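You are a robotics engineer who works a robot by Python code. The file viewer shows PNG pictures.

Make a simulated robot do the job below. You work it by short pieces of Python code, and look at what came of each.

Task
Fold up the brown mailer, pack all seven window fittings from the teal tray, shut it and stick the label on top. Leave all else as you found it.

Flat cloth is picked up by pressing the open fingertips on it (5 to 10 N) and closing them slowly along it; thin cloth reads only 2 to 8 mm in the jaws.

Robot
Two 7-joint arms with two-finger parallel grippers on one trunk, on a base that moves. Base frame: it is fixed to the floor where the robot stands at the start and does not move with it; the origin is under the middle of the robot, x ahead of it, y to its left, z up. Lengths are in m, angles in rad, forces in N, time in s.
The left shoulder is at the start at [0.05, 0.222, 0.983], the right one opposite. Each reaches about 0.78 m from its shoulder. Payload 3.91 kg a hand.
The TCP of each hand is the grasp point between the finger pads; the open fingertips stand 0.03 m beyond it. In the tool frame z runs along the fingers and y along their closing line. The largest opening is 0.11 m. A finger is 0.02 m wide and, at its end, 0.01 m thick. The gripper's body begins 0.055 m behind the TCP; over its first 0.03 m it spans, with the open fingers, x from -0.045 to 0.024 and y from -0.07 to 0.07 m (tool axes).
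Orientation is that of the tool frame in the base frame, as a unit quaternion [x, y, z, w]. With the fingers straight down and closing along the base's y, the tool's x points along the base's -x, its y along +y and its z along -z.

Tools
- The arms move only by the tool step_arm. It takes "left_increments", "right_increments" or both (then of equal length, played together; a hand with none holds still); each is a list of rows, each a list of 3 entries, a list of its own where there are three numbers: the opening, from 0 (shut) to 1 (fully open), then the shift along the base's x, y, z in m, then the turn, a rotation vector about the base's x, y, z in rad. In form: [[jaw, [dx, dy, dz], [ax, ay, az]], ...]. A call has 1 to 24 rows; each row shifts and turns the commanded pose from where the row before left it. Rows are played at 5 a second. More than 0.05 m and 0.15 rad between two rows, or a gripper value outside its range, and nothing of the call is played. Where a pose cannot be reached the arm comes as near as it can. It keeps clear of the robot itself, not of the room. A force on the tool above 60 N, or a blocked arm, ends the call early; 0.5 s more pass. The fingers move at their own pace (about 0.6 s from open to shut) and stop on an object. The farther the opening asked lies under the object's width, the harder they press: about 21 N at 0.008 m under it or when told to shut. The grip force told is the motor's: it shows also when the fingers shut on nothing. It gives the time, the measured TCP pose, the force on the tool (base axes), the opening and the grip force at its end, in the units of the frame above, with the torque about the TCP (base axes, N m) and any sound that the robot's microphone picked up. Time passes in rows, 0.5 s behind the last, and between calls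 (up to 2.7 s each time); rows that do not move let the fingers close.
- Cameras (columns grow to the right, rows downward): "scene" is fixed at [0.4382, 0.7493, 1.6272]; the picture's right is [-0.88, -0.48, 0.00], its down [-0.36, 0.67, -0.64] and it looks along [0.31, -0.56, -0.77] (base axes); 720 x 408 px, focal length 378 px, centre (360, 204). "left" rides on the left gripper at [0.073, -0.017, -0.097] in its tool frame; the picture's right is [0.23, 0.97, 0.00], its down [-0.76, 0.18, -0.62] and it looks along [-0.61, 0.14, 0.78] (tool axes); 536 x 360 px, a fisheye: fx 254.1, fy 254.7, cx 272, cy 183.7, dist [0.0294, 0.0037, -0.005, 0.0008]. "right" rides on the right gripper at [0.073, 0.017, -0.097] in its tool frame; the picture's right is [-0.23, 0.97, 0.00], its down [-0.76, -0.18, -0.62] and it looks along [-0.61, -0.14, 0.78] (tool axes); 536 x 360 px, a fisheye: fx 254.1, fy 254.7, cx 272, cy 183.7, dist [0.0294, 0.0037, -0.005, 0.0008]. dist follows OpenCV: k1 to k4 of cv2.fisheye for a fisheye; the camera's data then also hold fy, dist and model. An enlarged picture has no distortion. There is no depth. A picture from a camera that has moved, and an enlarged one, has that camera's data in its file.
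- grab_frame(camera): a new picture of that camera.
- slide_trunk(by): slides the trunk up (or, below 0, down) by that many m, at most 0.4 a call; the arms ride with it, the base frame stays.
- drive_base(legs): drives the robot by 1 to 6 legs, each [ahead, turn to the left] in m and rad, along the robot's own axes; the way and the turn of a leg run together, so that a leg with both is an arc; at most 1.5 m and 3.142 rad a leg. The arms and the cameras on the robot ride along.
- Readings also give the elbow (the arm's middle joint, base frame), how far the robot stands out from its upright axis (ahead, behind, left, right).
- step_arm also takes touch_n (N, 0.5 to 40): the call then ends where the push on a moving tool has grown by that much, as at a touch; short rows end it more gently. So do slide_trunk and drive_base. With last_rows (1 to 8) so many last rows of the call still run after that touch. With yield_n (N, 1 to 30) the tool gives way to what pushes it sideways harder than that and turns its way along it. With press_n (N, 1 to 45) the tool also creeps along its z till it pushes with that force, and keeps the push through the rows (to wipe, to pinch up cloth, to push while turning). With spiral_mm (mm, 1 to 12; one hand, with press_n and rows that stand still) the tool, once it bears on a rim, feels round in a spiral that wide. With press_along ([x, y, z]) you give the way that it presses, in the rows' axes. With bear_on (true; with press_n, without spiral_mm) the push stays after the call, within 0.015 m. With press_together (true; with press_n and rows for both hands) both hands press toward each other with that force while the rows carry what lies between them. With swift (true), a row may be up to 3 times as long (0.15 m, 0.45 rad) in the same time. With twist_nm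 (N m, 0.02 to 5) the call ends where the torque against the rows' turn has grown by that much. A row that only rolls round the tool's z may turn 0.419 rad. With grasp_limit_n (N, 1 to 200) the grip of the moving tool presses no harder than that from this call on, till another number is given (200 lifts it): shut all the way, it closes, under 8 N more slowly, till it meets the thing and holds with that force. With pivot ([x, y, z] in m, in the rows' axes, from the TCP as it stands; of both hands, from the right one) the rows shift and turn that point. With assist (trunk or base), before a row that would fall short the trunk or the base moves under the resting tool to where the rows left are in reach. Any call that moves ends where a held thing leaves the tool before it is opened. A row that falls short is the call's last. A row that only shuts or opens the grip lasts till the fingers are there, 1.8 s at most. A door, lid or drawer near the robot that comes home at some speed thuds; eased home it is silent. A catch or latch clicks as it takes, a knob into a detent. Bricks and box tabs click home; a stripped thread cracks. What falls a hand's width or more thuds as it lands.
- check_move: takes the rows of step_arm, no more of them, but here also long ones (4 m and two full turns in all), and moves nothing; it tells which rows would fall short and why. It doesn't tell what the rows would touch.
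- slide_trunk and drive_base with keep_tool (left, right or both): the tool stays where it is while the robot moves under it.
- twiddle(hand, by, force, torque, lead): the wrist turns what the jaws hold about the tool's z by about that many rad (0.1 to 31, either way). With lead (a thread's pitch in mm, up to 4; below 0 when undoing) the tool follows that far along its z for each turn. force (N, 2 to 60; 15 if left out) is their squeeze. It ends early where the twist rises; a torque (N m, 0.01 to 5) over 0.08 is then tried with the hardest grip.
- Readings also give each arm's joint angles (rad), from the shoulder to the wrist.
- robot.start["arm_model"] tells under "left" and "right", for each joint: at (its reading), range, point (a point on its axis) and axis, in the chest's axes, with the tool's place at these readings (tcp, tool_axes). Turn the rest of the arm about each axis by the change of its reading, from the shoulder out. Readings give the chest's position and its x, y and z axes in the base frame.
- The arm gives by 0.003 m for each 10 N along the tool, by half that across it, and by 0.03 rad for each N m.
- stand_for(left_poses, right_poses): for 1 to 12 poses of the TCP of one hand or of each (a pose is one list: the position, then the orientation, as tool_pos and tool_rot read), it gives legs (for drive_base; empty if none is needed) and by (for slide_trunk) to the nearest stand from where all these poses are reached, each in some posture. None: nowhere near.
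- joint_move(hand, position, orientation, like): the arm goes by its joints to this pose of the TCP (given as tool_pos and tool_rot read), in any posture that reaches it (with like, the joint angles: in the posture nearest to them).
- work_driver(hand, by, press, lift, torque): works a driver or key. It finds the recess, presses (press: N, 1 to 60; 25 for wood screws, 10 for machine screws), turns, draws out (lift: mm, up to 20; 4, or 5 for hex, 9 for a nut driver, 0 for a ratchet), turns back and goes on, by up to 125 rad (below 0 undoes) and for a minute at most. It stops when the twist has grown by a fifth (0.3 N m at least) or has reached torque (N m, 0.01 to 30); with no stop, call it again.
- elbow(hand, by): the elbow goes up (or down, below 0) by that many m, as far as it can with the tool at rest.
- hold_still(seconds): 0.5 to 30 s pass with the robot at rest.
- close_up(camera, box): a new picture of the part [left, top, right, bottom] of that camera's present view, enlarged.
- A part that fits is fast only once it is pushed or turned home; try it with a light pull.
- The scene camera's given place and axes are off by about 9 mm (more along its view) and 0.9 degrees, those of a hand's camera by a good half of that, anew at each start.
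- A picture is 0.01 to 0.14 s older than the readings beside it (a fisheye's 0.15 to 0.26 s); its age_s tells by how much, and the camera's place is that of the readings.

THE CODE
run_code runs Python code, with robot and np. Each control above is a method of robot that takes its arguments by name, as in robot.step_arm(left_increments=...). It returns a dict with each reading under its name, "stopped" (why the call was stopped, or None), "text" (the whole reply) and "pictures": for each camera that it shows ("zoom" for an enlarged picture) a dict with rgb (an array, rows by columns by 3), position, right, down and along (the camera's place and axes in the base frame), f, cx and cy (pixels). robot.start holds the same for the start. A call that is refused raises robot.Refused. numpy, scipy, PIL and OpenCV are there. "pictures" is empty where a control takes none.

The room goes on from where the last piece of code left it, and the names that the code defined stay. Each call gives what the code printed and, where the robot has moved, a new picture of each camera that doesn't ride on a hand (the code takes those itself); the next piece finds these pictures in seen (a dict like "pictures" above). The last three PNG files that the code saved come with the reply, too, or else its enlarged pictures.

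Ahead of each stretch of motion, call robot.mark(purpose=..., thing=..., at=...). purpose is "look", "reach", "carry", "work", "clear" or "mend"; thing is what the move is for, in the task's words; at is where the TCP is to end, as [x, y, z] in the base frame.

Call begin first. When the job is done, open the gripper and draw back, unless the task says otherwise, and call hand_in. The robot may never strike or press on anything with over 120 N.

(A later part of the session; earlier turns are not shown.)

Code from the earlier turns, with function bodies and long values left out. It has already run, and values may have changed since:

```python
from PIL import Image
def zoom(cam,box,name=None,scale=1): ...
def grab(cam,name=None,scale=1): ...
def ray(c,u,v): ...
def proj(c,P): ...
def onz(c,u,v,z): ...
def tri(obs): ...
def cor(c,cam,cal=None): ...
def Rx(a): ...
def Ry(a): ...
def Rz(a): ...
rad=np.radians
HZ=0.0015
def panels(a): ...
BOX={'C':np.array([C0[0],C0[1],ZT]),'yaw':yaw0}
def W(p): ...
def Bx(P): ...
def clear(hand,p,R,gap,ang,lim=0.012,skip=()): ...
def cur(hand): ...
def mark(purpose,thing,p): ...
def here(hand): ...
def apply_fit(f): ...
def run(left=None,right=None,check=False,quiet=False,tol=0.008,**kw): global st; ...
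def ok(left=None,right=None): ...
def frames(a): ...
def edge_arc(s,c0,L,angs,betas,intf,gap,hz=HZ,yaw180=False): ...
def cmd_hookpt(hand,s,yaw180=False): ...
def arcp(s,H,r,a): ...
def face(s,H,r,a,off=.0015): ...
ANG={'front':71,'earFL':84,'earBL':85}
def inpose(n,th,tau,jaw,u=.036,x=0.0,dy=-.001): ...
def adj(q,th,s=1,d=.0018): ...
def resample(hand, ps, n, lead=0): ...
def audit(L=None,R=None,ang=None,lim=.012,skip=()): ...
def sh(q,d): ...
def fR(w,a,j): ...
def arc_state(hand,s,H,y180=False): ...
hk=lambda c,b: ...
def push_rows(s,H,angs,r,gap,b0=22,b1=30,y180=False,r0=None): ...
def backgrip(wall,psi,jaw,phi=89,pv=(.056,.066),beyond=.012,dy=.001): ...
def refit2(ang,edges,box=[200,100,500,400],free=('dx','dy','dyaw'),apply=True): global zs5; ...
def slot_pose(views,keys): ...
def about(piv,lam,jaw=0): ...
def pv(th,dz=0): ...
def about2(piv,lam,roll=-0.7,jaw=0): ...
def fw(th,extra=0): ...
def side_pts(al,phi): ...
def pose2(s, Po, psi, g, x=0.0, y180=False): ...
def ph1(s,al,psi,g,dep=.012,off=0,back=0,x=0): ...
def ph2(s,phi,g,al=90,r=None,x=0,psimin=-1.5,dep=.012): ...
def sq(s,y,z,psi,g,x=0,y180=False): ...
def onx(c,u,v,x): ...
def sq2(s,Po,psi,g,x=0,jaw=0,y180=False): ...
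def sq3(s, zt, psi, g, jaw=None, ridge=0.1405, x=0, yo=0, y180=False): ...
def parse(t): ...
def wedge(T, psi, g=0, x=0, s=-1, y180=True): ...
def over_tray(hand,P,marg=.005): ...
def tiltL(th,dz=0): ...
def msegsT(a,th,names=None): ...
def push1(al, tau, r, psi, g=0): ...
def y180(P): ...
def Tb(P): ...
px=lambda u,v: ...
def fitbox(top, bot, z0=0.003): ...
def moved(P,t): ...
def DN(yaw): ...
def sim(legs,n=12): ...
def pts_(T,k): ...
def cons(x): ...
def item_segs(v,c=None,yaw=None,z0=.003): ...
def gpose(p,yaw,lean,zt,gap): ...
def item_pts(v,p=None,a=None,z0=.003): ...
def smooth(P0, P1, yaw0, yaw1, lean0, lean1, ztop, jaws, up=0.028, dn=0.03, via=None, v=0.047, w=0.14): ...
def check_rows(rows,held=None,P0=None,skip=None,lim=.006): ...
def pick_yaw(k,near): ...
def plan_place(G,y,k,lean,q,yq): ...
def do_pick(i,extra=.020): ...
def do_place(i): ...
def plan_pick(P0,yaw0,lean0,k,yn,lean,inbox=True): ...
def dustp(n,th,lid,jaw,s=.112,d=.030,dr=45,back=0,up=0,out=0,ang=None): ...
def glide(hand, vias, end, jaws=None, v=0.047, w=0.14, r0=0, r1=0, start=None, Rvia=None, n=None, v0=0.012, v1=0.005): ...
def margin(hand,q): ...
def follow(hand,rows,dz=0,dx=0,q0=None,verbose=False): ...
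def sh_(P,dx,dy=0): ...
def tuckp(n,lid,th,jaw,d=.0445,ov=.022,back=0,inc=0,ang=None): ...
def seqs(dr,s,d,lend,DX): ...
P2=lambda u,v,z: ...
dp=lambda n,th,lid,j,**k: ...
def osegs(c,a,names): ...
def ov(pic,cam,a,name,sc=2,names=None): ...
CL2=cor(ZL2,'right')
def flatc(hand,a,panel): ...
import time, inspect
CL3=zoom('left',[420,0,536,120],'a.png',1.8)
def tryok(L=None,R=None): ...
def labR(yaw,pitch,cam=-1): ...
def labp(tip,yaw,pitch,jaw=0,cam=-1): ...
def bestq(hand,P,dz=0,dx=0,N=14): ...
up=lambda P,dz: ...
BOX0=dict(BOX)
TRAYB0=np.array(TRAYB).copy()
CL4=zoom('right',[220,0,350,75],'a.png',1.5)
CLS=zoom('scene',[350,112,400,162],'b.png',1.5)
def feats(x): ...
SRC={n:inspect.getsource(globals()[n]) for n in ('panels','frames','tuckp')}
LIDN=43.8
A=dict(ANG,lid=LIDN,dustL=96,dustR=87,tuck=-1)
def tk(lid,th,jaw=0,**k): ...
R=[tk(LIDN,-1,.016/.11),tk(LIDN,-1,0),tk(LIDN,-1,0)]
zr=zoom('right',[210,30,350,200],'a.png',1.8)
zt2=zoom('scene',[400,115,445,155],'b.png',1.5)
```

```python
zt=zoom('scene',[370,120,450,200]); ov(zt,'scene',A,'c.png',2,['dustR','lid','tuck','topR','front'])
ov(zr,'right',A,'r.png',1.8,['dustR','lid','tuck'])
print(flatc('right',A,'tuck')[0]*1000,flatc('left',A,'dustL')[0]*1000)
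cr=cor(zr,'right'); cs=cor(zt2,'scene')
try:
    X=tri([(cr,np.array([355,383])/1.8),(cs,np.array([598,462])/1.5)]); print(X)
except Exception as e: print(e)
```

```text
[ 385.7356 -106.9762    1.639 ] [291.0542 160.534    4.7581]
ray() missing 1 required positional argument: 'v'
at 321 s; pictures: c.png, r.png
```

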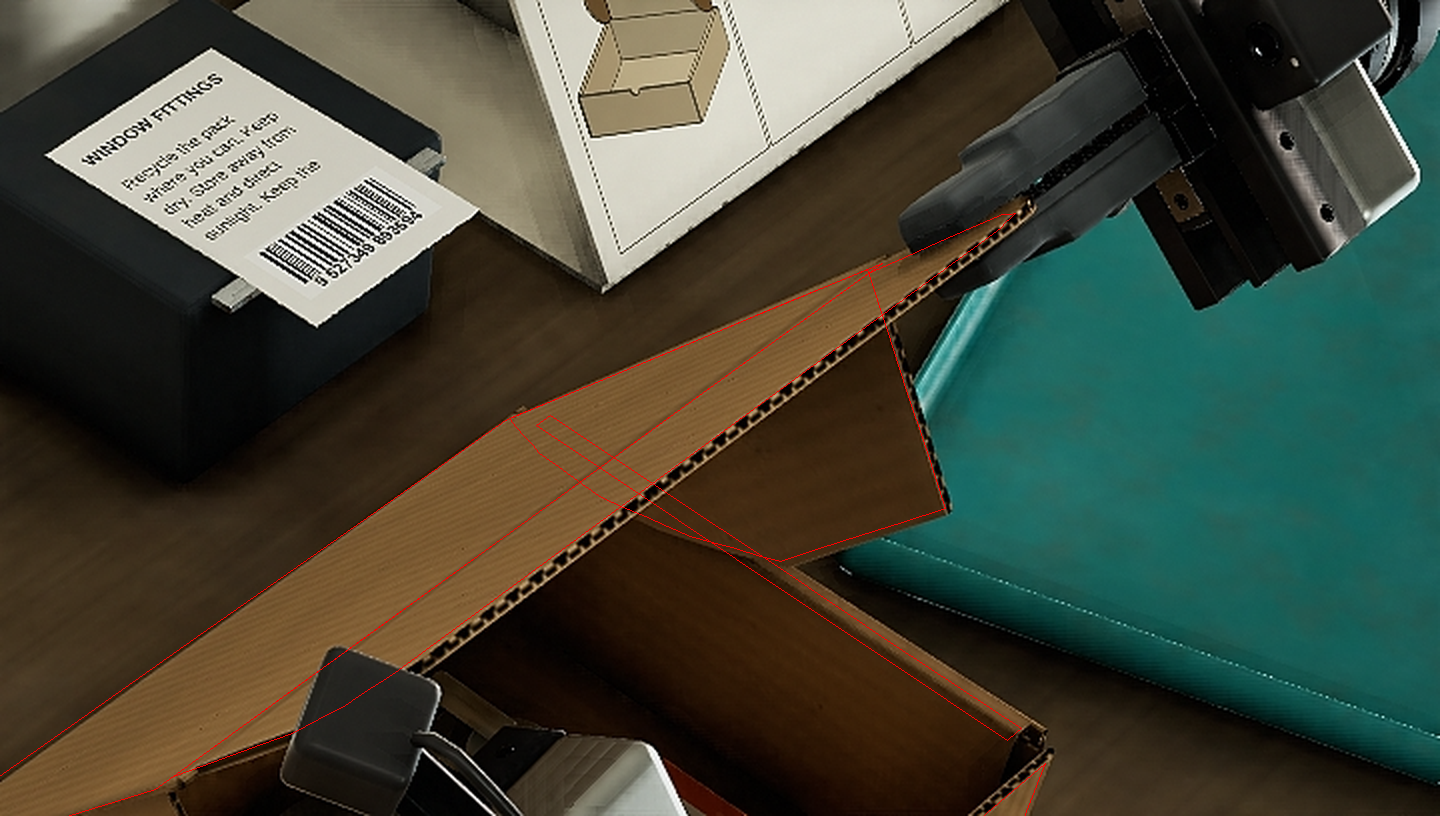

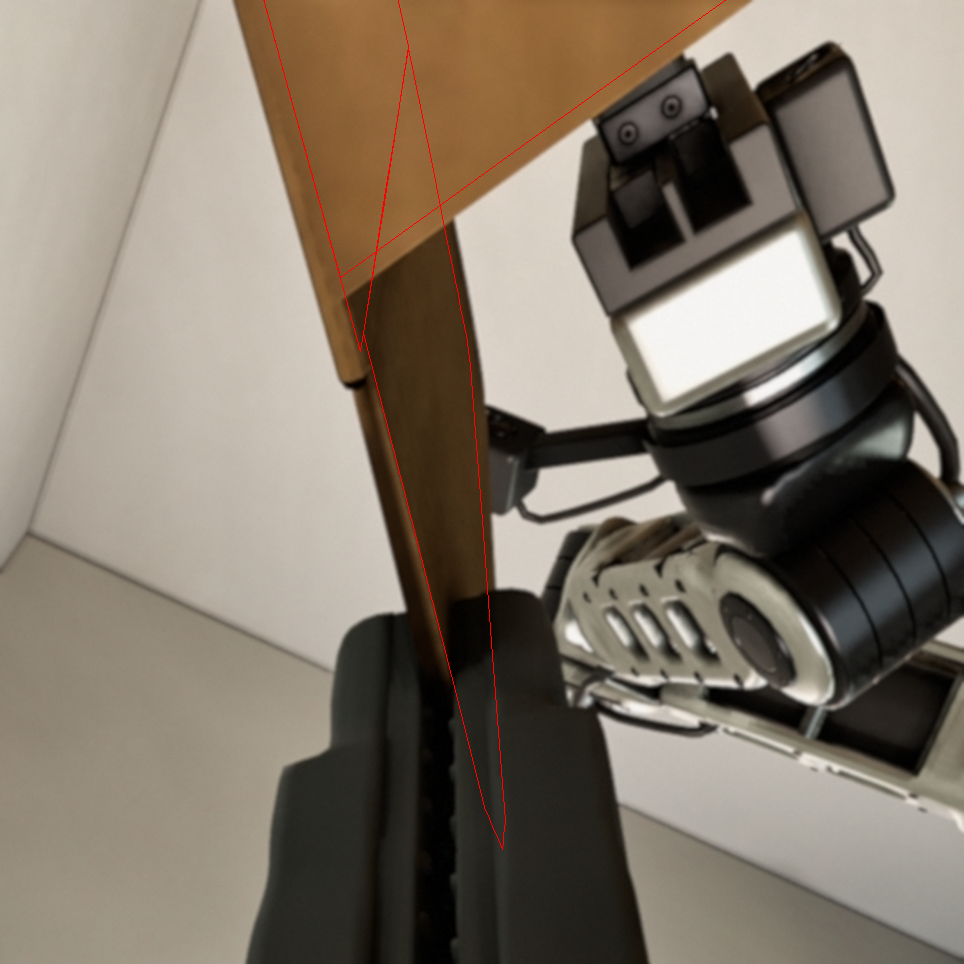

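```python
X,res=tri([(cr,355/1.8,383/1.8),(cs,598/1.5,462/1.5)]); print(Bx(X)*1000,np.array(res)*1000)
p,Rm=cur('right'); print('lid corner in tool frame',Rm.T@(Bx(X)-p)*1000)
print('model',panels(A)['lid'][1]*1000)
# back-project dust edge and lid corner on planes y=const
def ony(c,u,v,y):
    o,d=ray(c,u,v); o=Bx(o); d=Rz(-BOX['yaw'])@d; return o+d*(y-o[1])/d[1]
Al,tl=frames(A)['lid']
for yy in (-.128,-.130,-.132):
    print(yy,[np.round((Al.T@(ony(cr,u/1.8,v/1.8,yy-e)-tl))*1000,1) for u,v,e in ((355,383,0),(343,299,.0015),(750,0,.002))])
# fingertip corners seen in the picture, in tool frame (x=+10)
def ontool(c,u,v,ax,val):
    o,d=ray(c,u,v); o=Rm.T@(Bx(o)-p); d=Rm.T@Rz(-BOX['yaw'])@d; return o+d*(val-o[ax])/d[ax]
for nm,(u,v) in dict(tipO=(408,614),tipI=(452,602),stepO=(330,748),stepI=(565,707),thickI=(597,710),thickO=(284,768),backI=(540,600)).items(): print(nm,np.round(ontool(cr,u/1.8,v/1.8,0,.010)*1000,1))
```

```text
[ -21.7779 -128.1685  213.352 ] [0.0609 0.0609]
lid corner in tool frame [39.3865 -1.2571  8.7419]
model [ -21.098 -128.     210.897]
-0.128 [array([ 346.3, -128. ,    0.3]), array([ 339.3, -129.5,    1.4]), array([ 327.2, -130. ,   35.4])]
-0.13 [array([ 345.8, -130. ,    0.6]), array([ 338.9, -131.5,    1.7]), array([ 327., -132.,   35.])]
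-0.132 [array([ 345.2, -132. ,    0.8]), array([ 338.4, -133.5,    1.9]), array([ 326.8, -134. ,   34.6])]
tipO [10.  -4.1 24.1]
tipI [10.   0.9 24.7]
stepO [ 10.  -11.3  -0.7]
stepI [10.  11.2 -1.7]
thickI [10.  14.  -3.4]
thickO [ 10.  -15.7  -2.7]
backI [10.  10.4 20.8]
at 321 s; pictures: none, as the robot has not moved
```

```python
from PIL import ImageDraw
im=Image.fromarray(zt2['rgb']).resize((1440,816),Image.LANCZOS); dr=ImageDraw.Draw(im)
def P2(t): return tuple(proj(cs,W(p+Rm@(np.array(t)/1000)))*2)
for z_,col in ((30,'red'),(12,'yellow'),(3,'cyan')):
    for sg in (-1,1):
        th=10 if z_==30 else 15
        pts=[P2((x_,sg*y_,z_)) for x_,y_ in ((-10,1),(10,1),(10,1+th),(-10,1+th),(-10,1))]
        dr.line(pts,fill=col,width=1)
im.save('b.png')
```

```text
at 321 s; pictures: b.png
```

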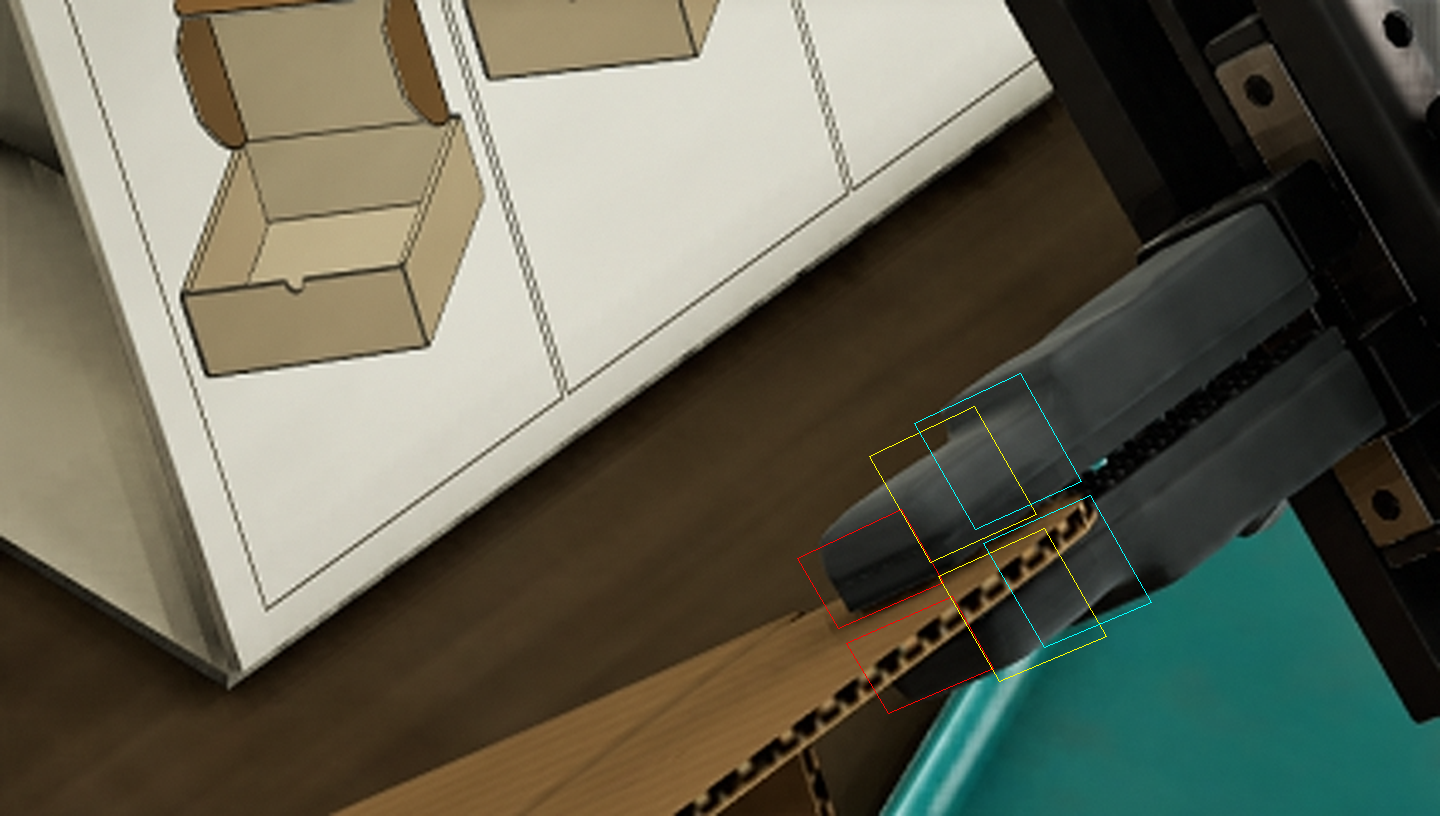

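```python
for n,s_ in SRC.items():
    s_=s_.replace('.342','.3458').replace('(342,','(345.8,').replace('(335,s*128)','(338.9,s*128)').replace('(310.6,','(315,')
    exec(s_,globals())
apply_fit({'dy':-.002})
A=dict(ANG,lid=LIDN,dustL=89,dustR=88,tuck=-1)
ft,Rf=flatc('right',A,'tuck'); print(ft*1000)
TKD=dict(d=ft[0]-.3458,ov=.122+ft[1]); print(TKD)
def tk(lid,th,jaw=0,**k): return tuckp('R',lid,th,jaw,**{**TKD,**k})
def lidp(lid,s=.150,y=.025,h=0,R=None,jaw=0):
    Al,tl=frames(dict(ANG,lid=lid))['lid']; q=Al@np.array([.169+s,y,HZ-.0015])+tl; R=DN(180) if R is None else R
    slope=np.tan(rad(max(180-ANG['back']-lid,0)))
    return (q+[0,0,h+.008*slope]-.03*R[:,2],R,jaw)
p0,R0,_=here('left')
JO=.016/.11
WAIT=(np.array([-.07,.19,.26]),Rx(rad(-10))@Ry(rad(-12))@DN(180),0)
print(np.round(WAIT[1],2))
LT=lidp(68,h=.012); print(np.round(LT[0]*1000))
L=[(p0,R0,JO)]+glide('left',[p0-.06*R0[:,2],[-.115,.215,.225],[-.08,.20,.29],LT[0]+[0,.02,.085]],LT,jaws=(JO,0,.55),r0=.04,r1=.03,n=22)
nd=6
seq=[(LIDN,-1)]*nd
N=len(L)-nd
for i in range(1,N+1):
    u=i/N; tot=(97+1+68-LIDN)*(u if u<.9 else .9+ (u-.9)*1.0)
    f=min(1,u*1.25); th=-1+98*f; lid=LIDN+tot-98*f
    seq.append((lid,th))
print(len(L),[(round(a,1),round(b,1)) for a,b in seq])
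R=[tk(a,b) for a,b in seq]
print(tryok(L,R),follow('left',L)[0],follow('right',R)[0])
audit(L,R,[dict(A,lid=a,tuck=b) for a,b in seq],lim=.012)
print([np.round(P[0]*1000).tolist() for P in L])
```

```text
[ 385.7359 -104.9762    1.6076]
{'d': np.float64(0.03993588183931668), 'ov': np.float64(0.017023803831573092)}
[[ 0.98 -0.    0.21]
 [ 0.04 -0.98 -0.17]
 [ 0.2   0.17 -0.96]]
[-41.  25. 189.]
23 [(43.8, -1), (43.8, -1), (43.8, -1), (43.8, -1), (43.8, -1), (43.8, -1), (43.8, 6.2), (43.8, 13.4), (43.7, 20.6), (43.7, 27.8), (43.7, 35.0), (43.7, 42.2), (43.7, 49.4), (43.7, 56.6), (43.6, 63.9), (43.6, 71.1), (43.6, 78.3), (43.6, 85.5), (43.6, 92.7), (46.4, 97), (53.6, 97), (60.8, 97), (68.0, 97)]
left hand would fall short: row 6 (row 6: joint 4 at its end (1 is at the shoulder); short by 0.011 m and 0.035 rad; another posture of the arm reaches the last pose; with assist the robot looks for a place from which the rows are in reach) (-0.013, 4, 5) (0.701, 4, 10)
 row 0 L ['dustL:fing:3'] R ['tuck:tip:-2']
 row 1 L ['dustL:fing:3'] R ['tuck:tip:-2']
 row 2 L ['dustL:tip:4'] R ['tuck:tip:-2']
 row 3 L ['dustL:tip:3'] R ['tuck:tip:-2']
 row 4 L [] R ['tuck:tip:-2']
 row 5 L [] R ['tuck:tip:-2']
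 row 6 L [] R ['tuck:tip:-2']
 row 7 L [] R ['tuck:tip:-2']
 row 8 L [] R ['tuck:tip:-2']
 row 9 L [] R ['tuck:tip:-2']
 row 10 L [] R ['tuck:tip:-2']
 row 11 L [] R ['tuck:tip:-2']
 row 12 L [] R ['tuck:tip:-2']
 row 13 L [] R ['tuck:tip:-2']
 row 14 L [] R ['tuck:tip:-2']
 row 15 L [] R ['tuck:tip:-2', 'dustR:fing:12']
 row 16 L ['lid:tip:11', 'tuck:tip:9'] R ['tuck:tip:-2', 'dustR:fing:8']
 row 17 L ['lid:tip:9', 'tuck:tip:-2'] R ['tuck:tip:-2', 'dustR:fing:3']
 row 18 L ['lid:fing:8', 'tuck:tip:-6'] R ['tuck:tip:-2', 'dustR:fing:-0']
 row 19 L ['lid:fing:1', 'tuck:tip:-6'] R ['tuck:tip:-2', 'dustR:fing:-3']
 row 20 L ['lid:fing:-5', 'tuck:tip:-5'] R ['tuck:tip:-2', 'dustR:fing:-3']
 row 21 L ['lid:tip:-4', 'tuck:tip:3'] R ['tuck:tip:-2', 'dustR:fing:-3']
 row 22 L ['lid:tip:10'] R ['tuck:tip:-2', 'dustR:fing:-3']
 hands: 107mm Lrail-Rtip row 19
[[-36.0, 126.0, 165.0], [-43.0, 126.0, 170.0], [-53.0, 127.0, 177.0], [-66.0, 130.0, 186.0], [-81.0, 139.0, 196.0], [-95.0, 155.0, 206.0], [-103.0, 177.0, 214.0], [-107.0, 199.0, 226.0], [-102.0, 209.0, 248.0], [-91.0, 202.0, 268.0], [-80.0, 183.0, 280.0], [-71.0, 160.0, 283.0], [-64.0, 136.0, 283.0], [-58.0, 112.0, 280.0], [-53.0, 89.0, 274.0], [-48.0, 68.0, 262.0], [-45.0, 53.0, 248.0], [-43.0, 43.0, 233.0], [-42.0, 35.0, 220.0], [-42.0, 31.0, 208.0], [-42.0, 28.0, 199.0], [-41.0, 26.0, 193.0], [-41.0, 25.0, 189.0]]
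at 321 s; pictures: scene
```

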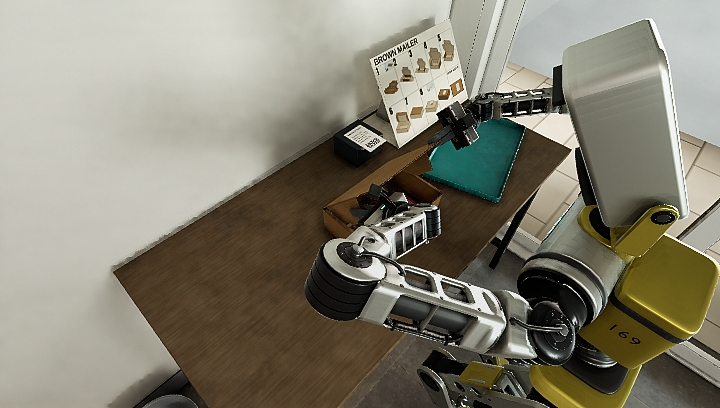

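```python
LT=lidp(68,h=.014)
L=[(p0,R0,JO)]+glide('left',[p0-.052*R0[:,2],[-.082,.205,.215],[-.06,.205,.26],LT[0]+[0,.02,.06]],LT,jaws=(JO,0,.55),r0=.032,r1=.04,n=22)
nd=6; N=len(L)-nd
us=np.r_[.5,np.ones(N-2),.5]; us=np.cumsum(us)/us.sum()
seq=[(LIDN,-1)]*nd+[(LIDN+(68-LIDN)*u,-1+98*u) for u in us]
R=[tk(a,b) for a,b in seq]
print(len(L),tryok(L,R),follow('left',L)[0],follow('right',R)[0])
audit(L,None,[dict(A,lid=a,tuck=b) for a,b in seq],lim=.015)
audit(None,R,[dict(A,lid=a,tuck=b) for a,b in seq],lim=.012,skip=('tuck','dustR'))
audit(L,R,[dict(A,lid=a,tuck=b) for a,b in seq],lim=-1)
print([np.round(P[0]*1000).tolist() for P in L]); print(over_tray('right',R[-1]))
```

```text
23 ok (0.043, 4, 4) (0.64, 4, 12)
 row 0 L ['dustL:fing:3'] R []
 row 1 L ['dustL:fing:3'] R []
 row 2 L ['dustL:tip:4'] R []
 row 3 L ['dustL:tip:2'] R []
 row 4 L ['dustL:tip:11'] R []
 row 20 L ['lid:tip:14', 'tuck:tip:15'] R []
 row 21 L ['lid:tip:13'] R []
 row 22 L ['lid:tip:12'] R []
 hands: 72mm Lrail-Rtip row 22
 hands: 165mm Lrail-Rtip row 11
 hands: 127mm Ltip-Rtip row 22
[[-36.0, 126.0, 165.0], [-42.0, 126.0, 170.0], [-52.0, 127.0, 176.0], [-63.0, 131.0, 185.0], [-75.0, 142.0, 195.0], [-80.0, 159.0, 203.0], [-81.0, 179.0, 209.0], [-79.0, 196.0, 219.0], [-72.0, 205.0, 235.0], [-64.0, 196.0, 249.0], [-59.0, 178.0, 255.0], [-55.0, 158.0, 256.0], [-52.0, 138.0, 256.0], [-50.0, 118.0, 255.0], [-48.0, 99.0, 252.0], [-46.0, 79.0, 246.0], [-44.0, 62.0, 238.0], [-43.0, 49.0, 228.0], [-42.0, 39.0, 218.0], [-42.0, 33.0, 208.0], [-42.0, 29.0, 200.0], [-41.0, 26.0, 194.0], [-41.0, 25.0, 191.0]]
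('blk', array([ -71., -244.,   64.]))
at 321 s; pictures: scene
```

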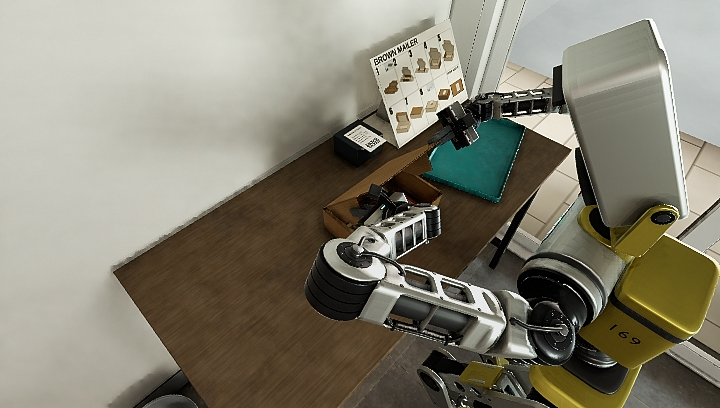

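```python
JO2=.022/.11
L=[(p0,R0,JO2)]+glide('left',[p0-.054*R0[:,2],[-.082,.205,.217],[-.06,.205,.26],LT[0]+[0,.02,.06]],LT,jaws=(JO2,0,.55),r0=.032,r1=.04,n=22)
ok(L,R)
mark('work','shut the mailer: fold the tuck flap and lower the lid',R[-1][0])
run(left=L,right=R)
A=dict(ANG,lid=68,dustL=89,dustR=89,tuck=97)
l=grab('left'); r=grab('right')
zr=zoom('right',[190,30,370,230],'a.png',1.8)
ov(zr,'right',A,'r.png',1.8,['dustR','lid','tuck','front','topR'])
zs=zoom('scene',[310,140,470,290]); ov(zs,'scene',A,'c.png',2,['front','topL','topR','outL','lid','tuck'])
```

```text
t 326.5 stopped: None | base [-498.  -33.] chest z 1.0809
  left [-39.9  24.3 189.4] z [ 0.006  0.001 -1.   ] y [-0.001 -1.    -0.001] F [-0.3 -1.  -0.2] T [-0.02  0.    0.04] gap 0.0003 16.6
  right [ -76.4 -134.3  114.7] z [-0.002  1.     0.005] y [ 0.951  0.003 -0.309] F [ 0.1  1.9 -0.6] T [ 0.19  0.24 -0.02] gap 0.0022 21.4
   > left joints allow a turn about the tool's z of: [4.189, -2.269]
   > right joints allow a turn about the tool's z of: [5.236, -2.094]
at 327 s; pictures: scene, a.png, r.png, c.png
```

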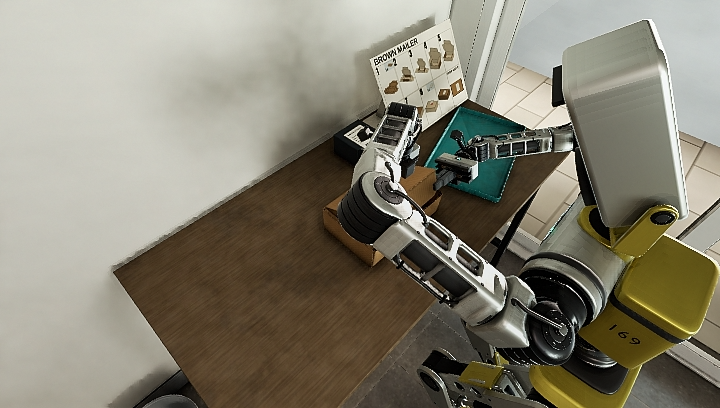

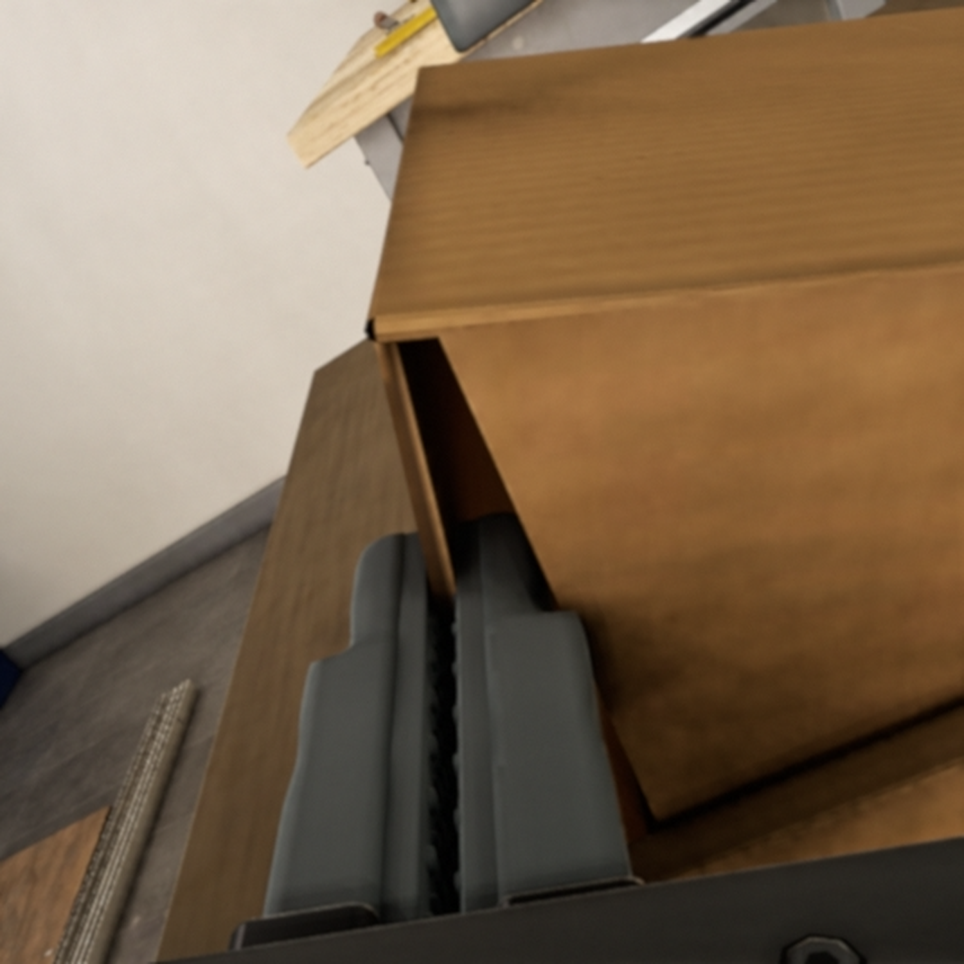

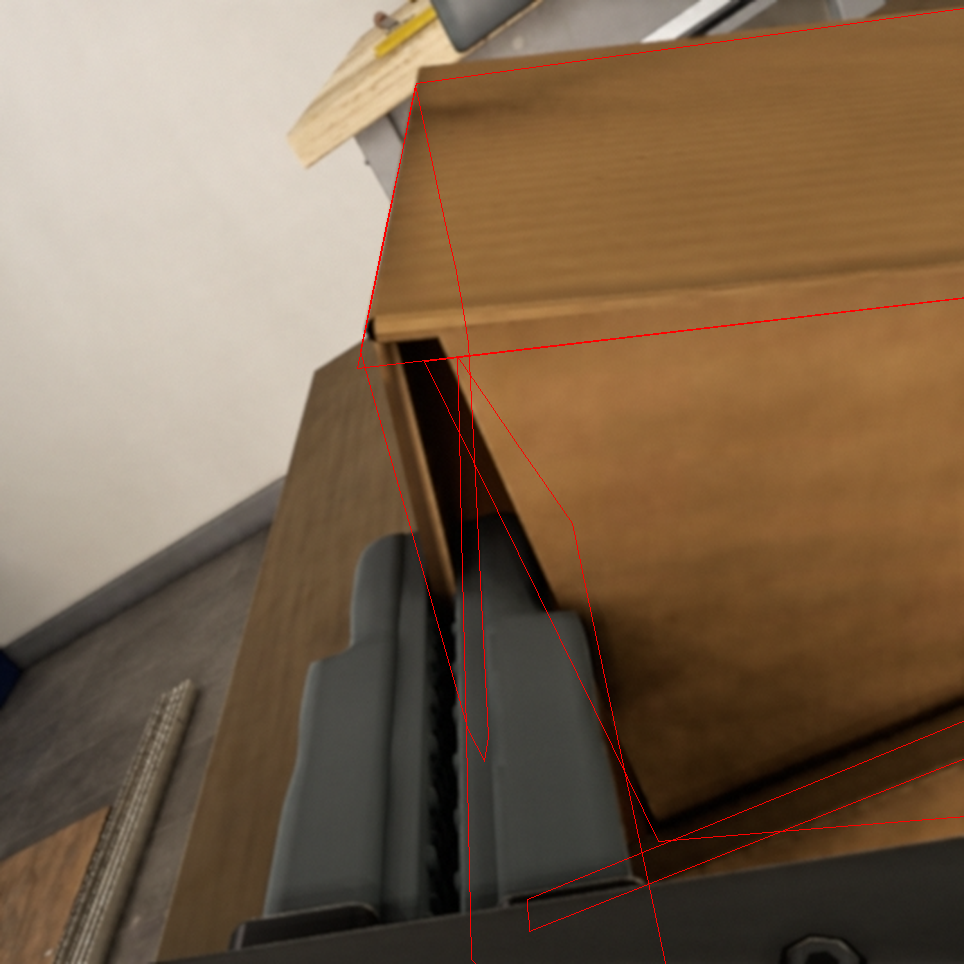

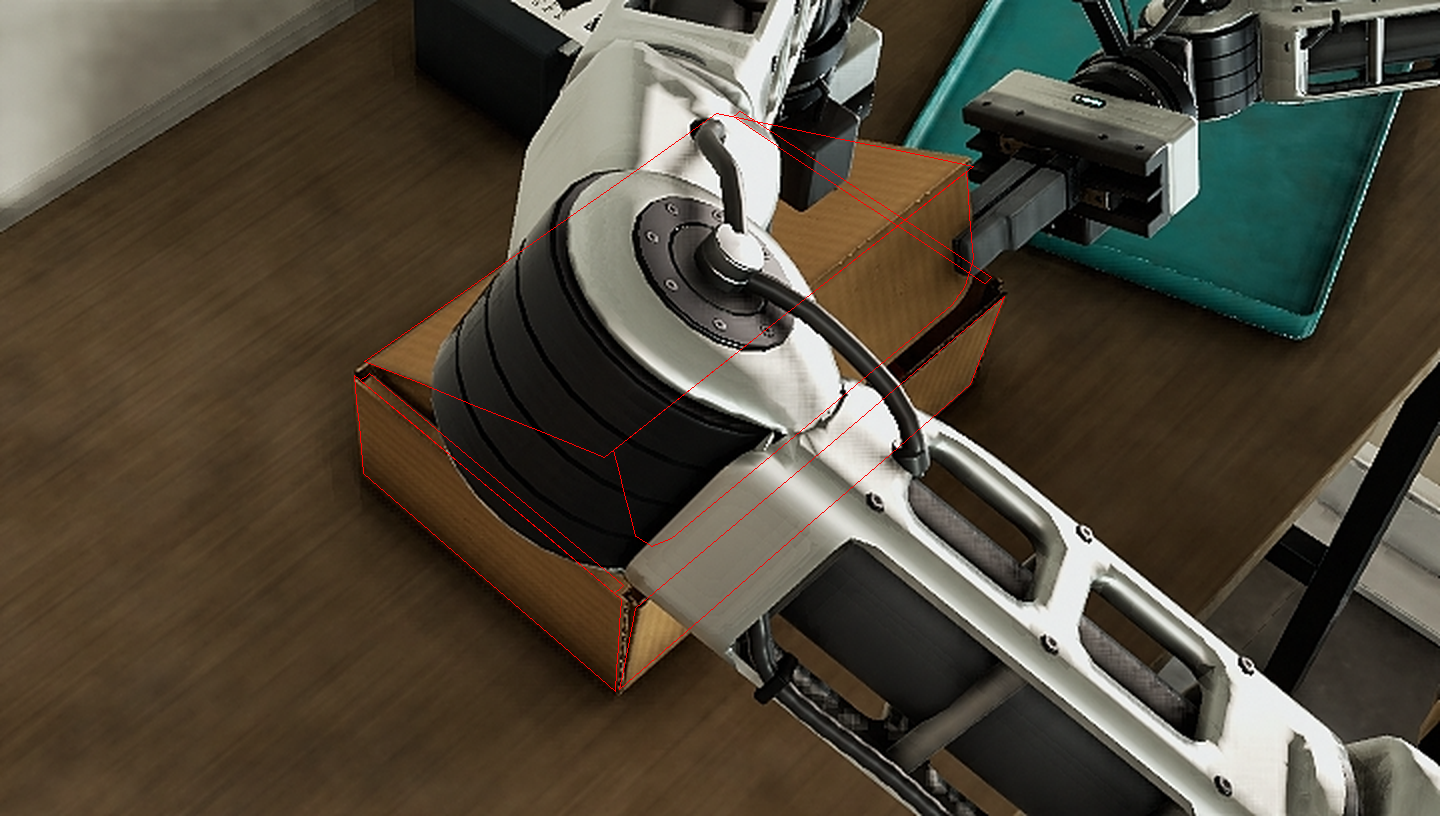

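```python
zc=zoom('scene',[395,165,455,225],'a.png',1.8); ov(zc,'scene',A,'c.png',1.8,['front','topR','lid','tuck'])
print(flatc('right',A,'tuck')[0]*1000)
for lid,th in ((68,97),(70,97),(71.5,97),(73,95),(74,92),(74.5,90.5)):
    a=dict(ANG,lid=lid,tuck=th,dustL=89,dustR=89); P=tk(lid,th,.003/.11); Pn=panels(a)
    print(lid,th,'tip',np.round(Pn['tuck'][3]*1000,1)[[0,2]],np.round(P[0]*1000,1),clear('right',P[0],P[1],.003,a,.008,skip=('tuck','dustR')))
```

```text
[ 384.9152 -104.2905    3.4123]
68 97 tip [-86.8  88.2] [ -78.5 -135.   114.7] []
70 97 tip [-87.   81.8] [ -79.6 -135.   108.6] []
71.5 97 tip [-87.   77.1] [ -80.3 -135.   104. ] ['outR:fing:8', 'topR:fing:8', 'inR:fing:8']
73 95 tip [-89.2  72.9] [ -82.3 -135.    99.8] ['outR:fing:4', 'topR:fing:4', 'inR:fing:4']
74 92 tip [-92.5  70.6] [ -84.6 -135.    97.2] ['earFR:fing:6', 'outR:fing:1', 'topR:fing:1', 'inR:fing:1']
74.5 90.5 tip [-94.1  69.5] [ -85.8 -135.    96. ] ['earFR:fing:4', 'outR:fing:-1', 'topR:fing:-1', 'inR:fing:-1']
at 327 s; pictures: a.png, c.png
```

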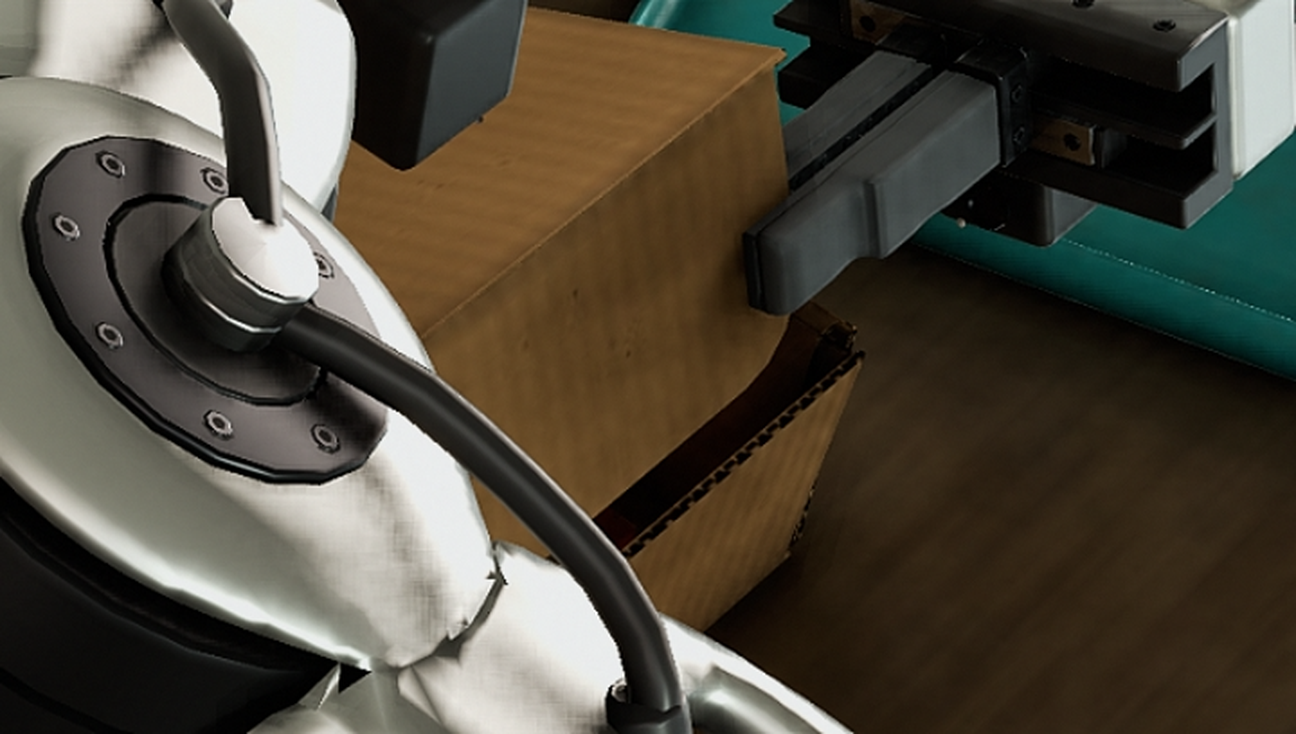

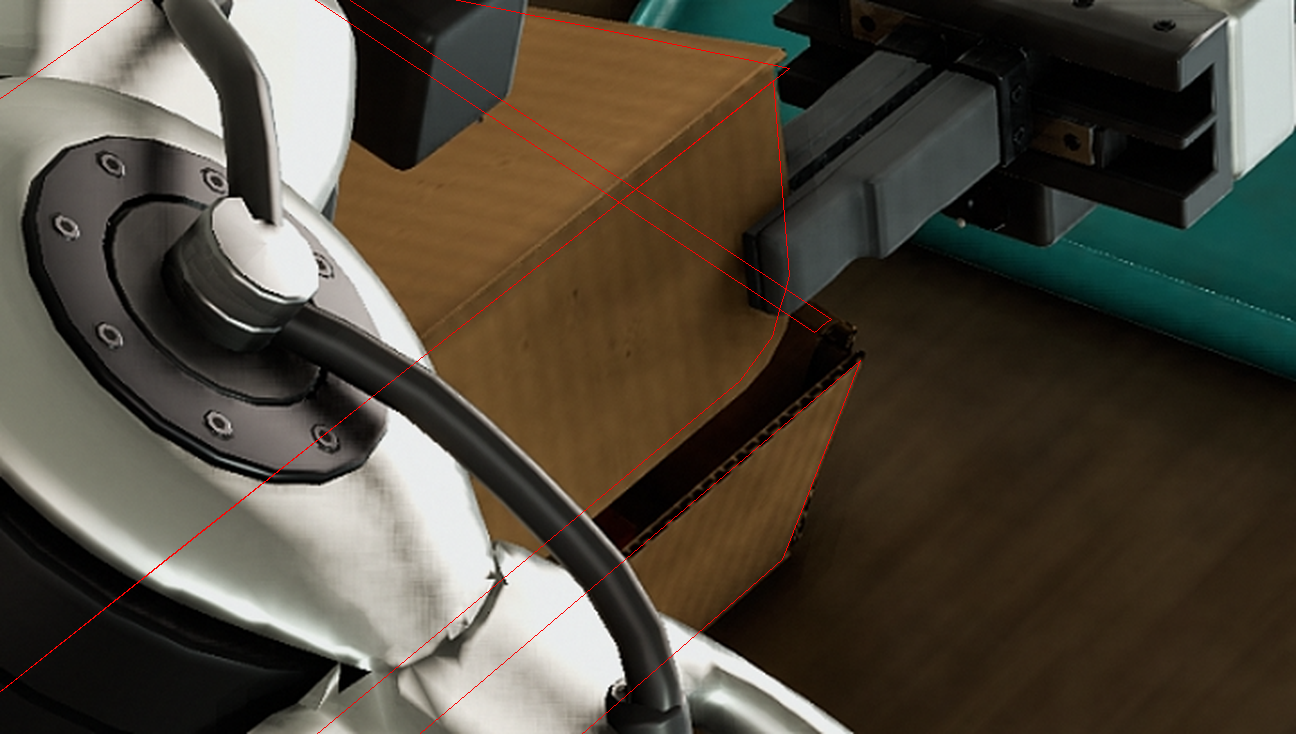

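```python
seq=[(69.5,97),(71.5,97),(73,96),(73.8,93.5),(74,90.5)]
R=[tk(a,b) for a,b in seq]
L=[lidp(a,h=h) for (a,b),h in zip(seq,(.013,.010,.007,.004,.002))]
ok(L,R)
mark('work','shut the mailer: put the tuck flap inside the front wall',R[-1][0])
run(left=L,right=R)
A=dict(ANG,lid=74,dustL=89,dustR=89,tuck=90.5)
zr=zoom('right',[190,30,370,230],'a.png',1.8)
zc=zoom('scene',[395,165,455,225],'b.png',1.8); ov(zc,'scene',A,'c.png',1.8,['front','topR','lid','tuck'])
```

```text
t 327.9 stopped: None | base [-498.  -33.] chest z 1.0821
  left [-45.5  23.4 165.1] z [ 0.006  0.001 -1.   ] y [-0.001 -1.    -0.001] F [-0.3  0.1  4.4] T [-0.01  0.06 -0.02] gap 0.0003 17.1
  right [ -84.4 -135.2   99. ] z [0.004 1.    0.003] y [ 0.952 -0.003 -0.307] F [ 2.2 -2.8 -0.4] T [-0.04 -0.02  0.04] gap 0.0017 20.9
   > left joints allow a turn about the tool's z of: [4.189, -2.269]
   > right joints allow a turn about the tool's z of: [5.236, -1.92]
at 328 s; pictures: scene, a.png, b.png, c.png
```

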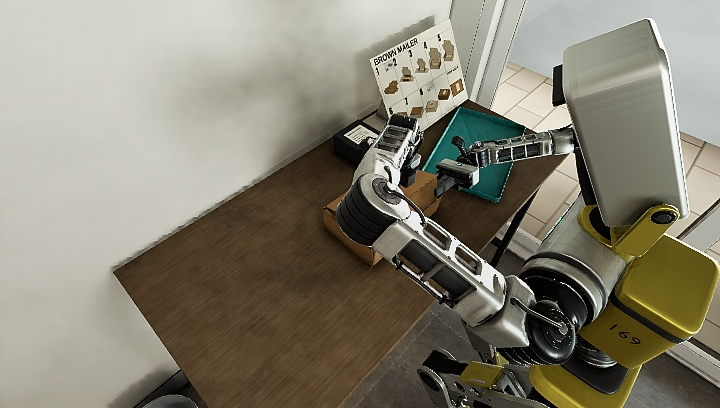

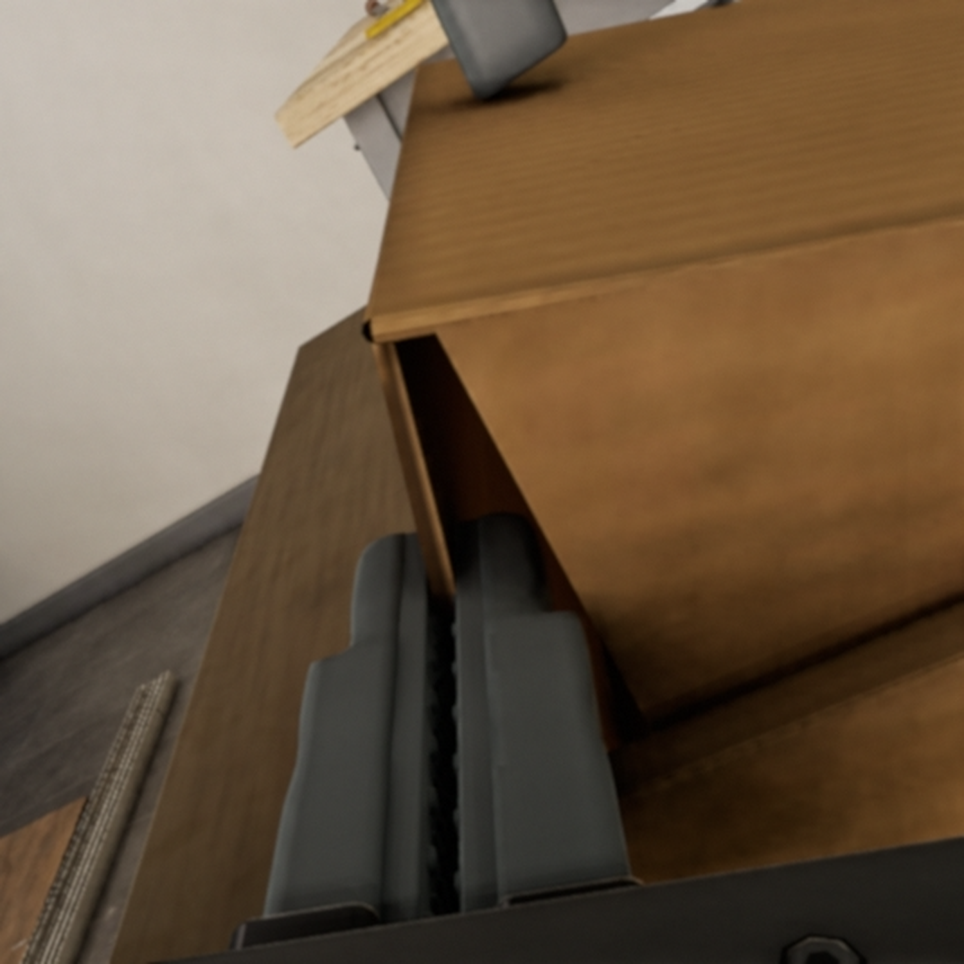

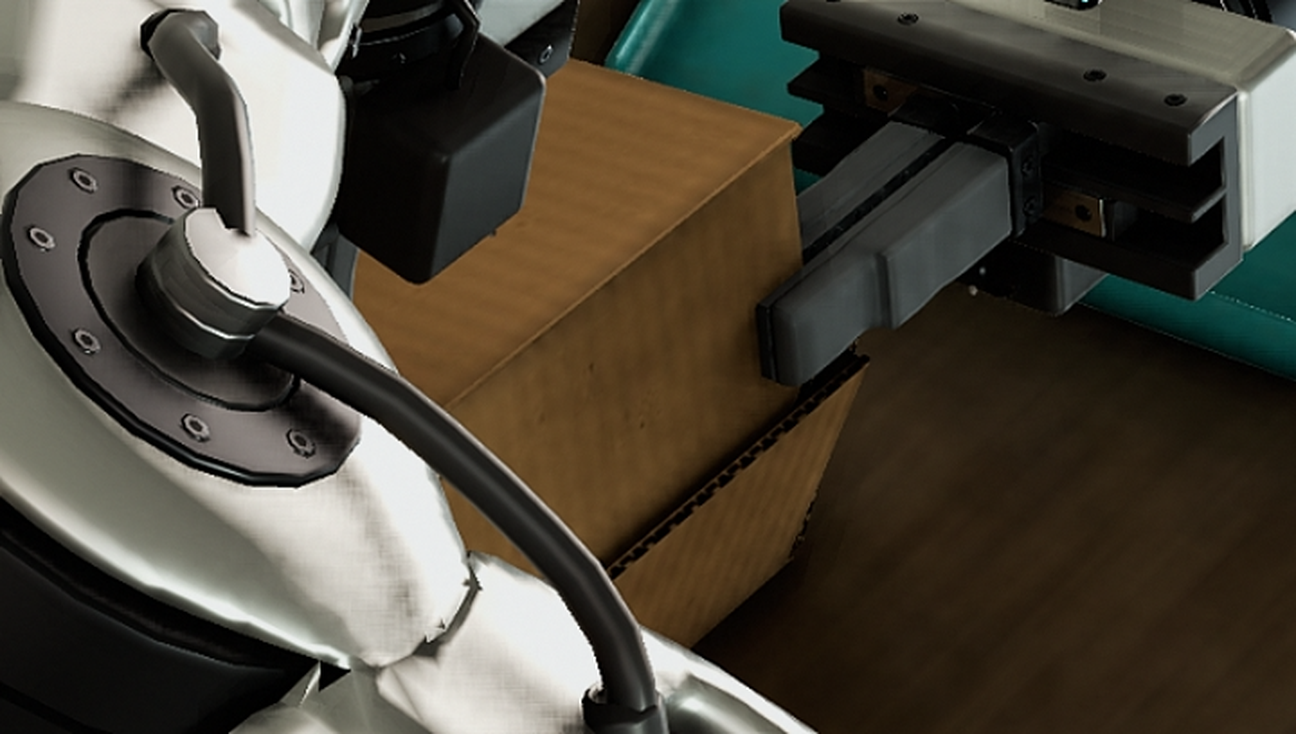

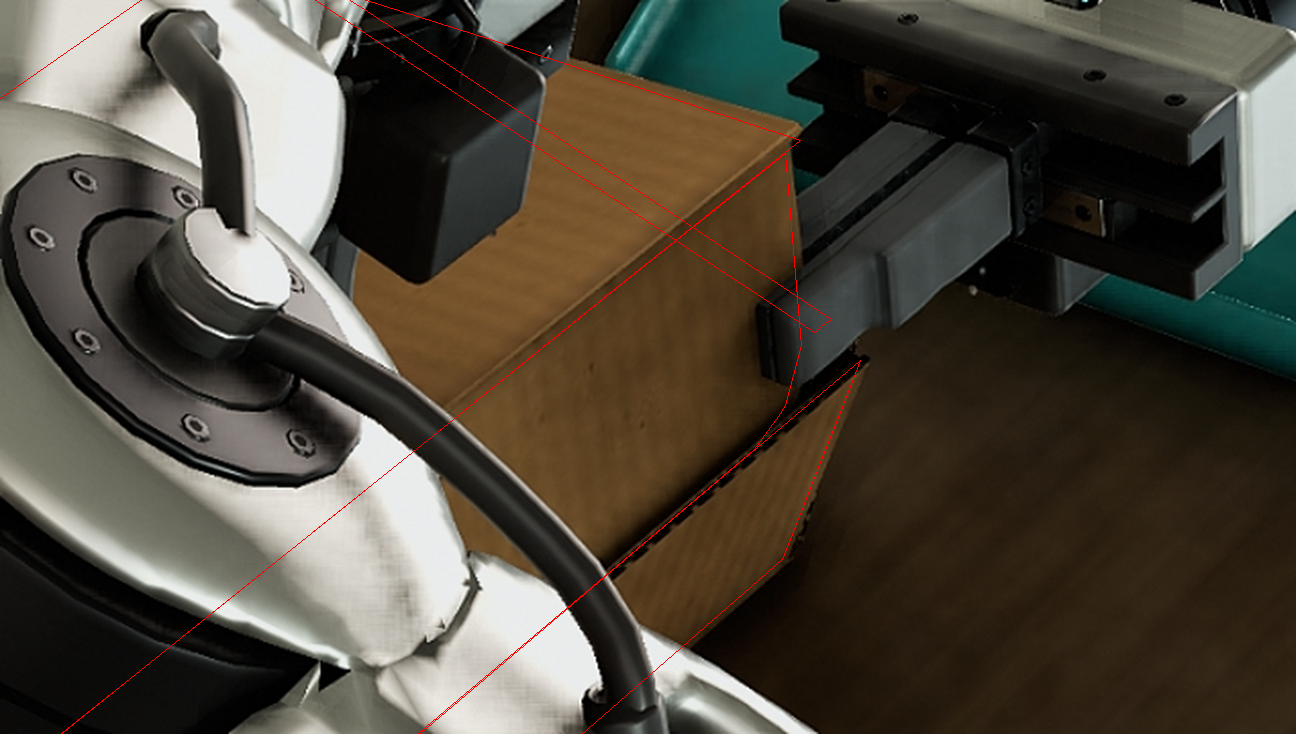

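```python
V=[(cor(CL4,'right'),1.5,[(280,522),(624,380),(483,55),(187,192)]),
   (cor(CLS,'scene'),1.5,[(485,490),(681,353),(358,156),(160,285)]),
   (cor(CL3,'left'),1.8,[(454,823),(573,872),(827,573),(696,487)]),
   (cor(CL2,'right'),1.8,[(89,503),(100,779),(565,691),(617,362)])]
LAB=[]
for i in range(4):
    X,res=tri([(c,pts[i][0]/s_,pts[i][1]/s_) for c,s_,pts in V]); LAB.append(X); print(np.round(Bx(X)*1000,1),np.round(np.array(res)*1000,1))
    X,res=tri([(c,pts[i][0]/s_,pts[i][1]/s_) for c,s_,pts in (V[0],V[2],V[3])]); print('     hand cams',np.round(Bx(X)*1000,1),np.round(np.array(res)*1000,1))
LAB=np.array(LAB)
print([round(np.linalg.norm(LAB[i]-LAB[(i+1)%4])*1000,1) for i in range(4)])
# peel bar ends and dispenser corners
for nm,a_,b_ in (('bar L front top',(211,464),(384,467)),('bar R front top',(646,283),(640,291)),('disp back L',(103,178),(35,285)),('disp front R',(675,240),(634,262))):
    X,res=tri([(V[0][0],a_[0]/1.5,a_[1]/1.5),(V[1][0],b_[0]/1.5,b_[1]/1.5)]); print(nm,np.round(Bx(X)*1000,1),np.round(np.array(res)*1000,1))
print('card corner',np.round(Bx(onz(V[1][0],830/1.5,447/1.5,BOX['C'][2]))*1000))
TRAYW=np.array([BOX0['C']+Rz(BOX0['yaw'])@t for t in TRAYB0]); TRAYB=np.array([Bx(t) for t in TRAYW]); print(np.round(TRAYB*1000))
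```

```text
[ 165.1 -120.1   73.5] [0.5 0.3 2.9 3.4]
     hand cams [ 165.1 -120.1   73.4] [0.6 2.9 3.3]
[ 168.7 -196.3   72.4] [0.6 0.4 4.2 4.3]
     hand cams [ 168.8 -196.3   72.6] [0.4 4.1 4.4]
[ 284.3 -193.    71.5] [1.4 0.7 3.  4.2]
     hand cams [ 284.5 -192.9   71.2] [1.6 2.9 4.1]
[ 281.1 -116.3   72.1] [1.5 1.  2.9 3.7]
     hand cams [ 281.7 -116.1   71.4] [1.9 2.5 3.8]
[np.float64(76.3), np.float64(115.6), np.float64(76.8), np.float64(116.1)]
bar L front top [ 189.  -108.1   74. ] [0.3 0.3]
bar R front top [ 193.3 -207.4   72.1] [0.4 0.4]
disp back L [305.9 -95.4  70.4] [0.2 0.2]
disp front R [ 203.7 -216.4   70.8] [0.6 0.6]
card corner [ 168. -264.    0.]
[[  27. -205.    0.]
 [-201. -288.    0.]
 [ -77. -665.    0.]
 [ 151. -582.    0.]]
at 328 s; pictures: none, as the robot has not moved
```

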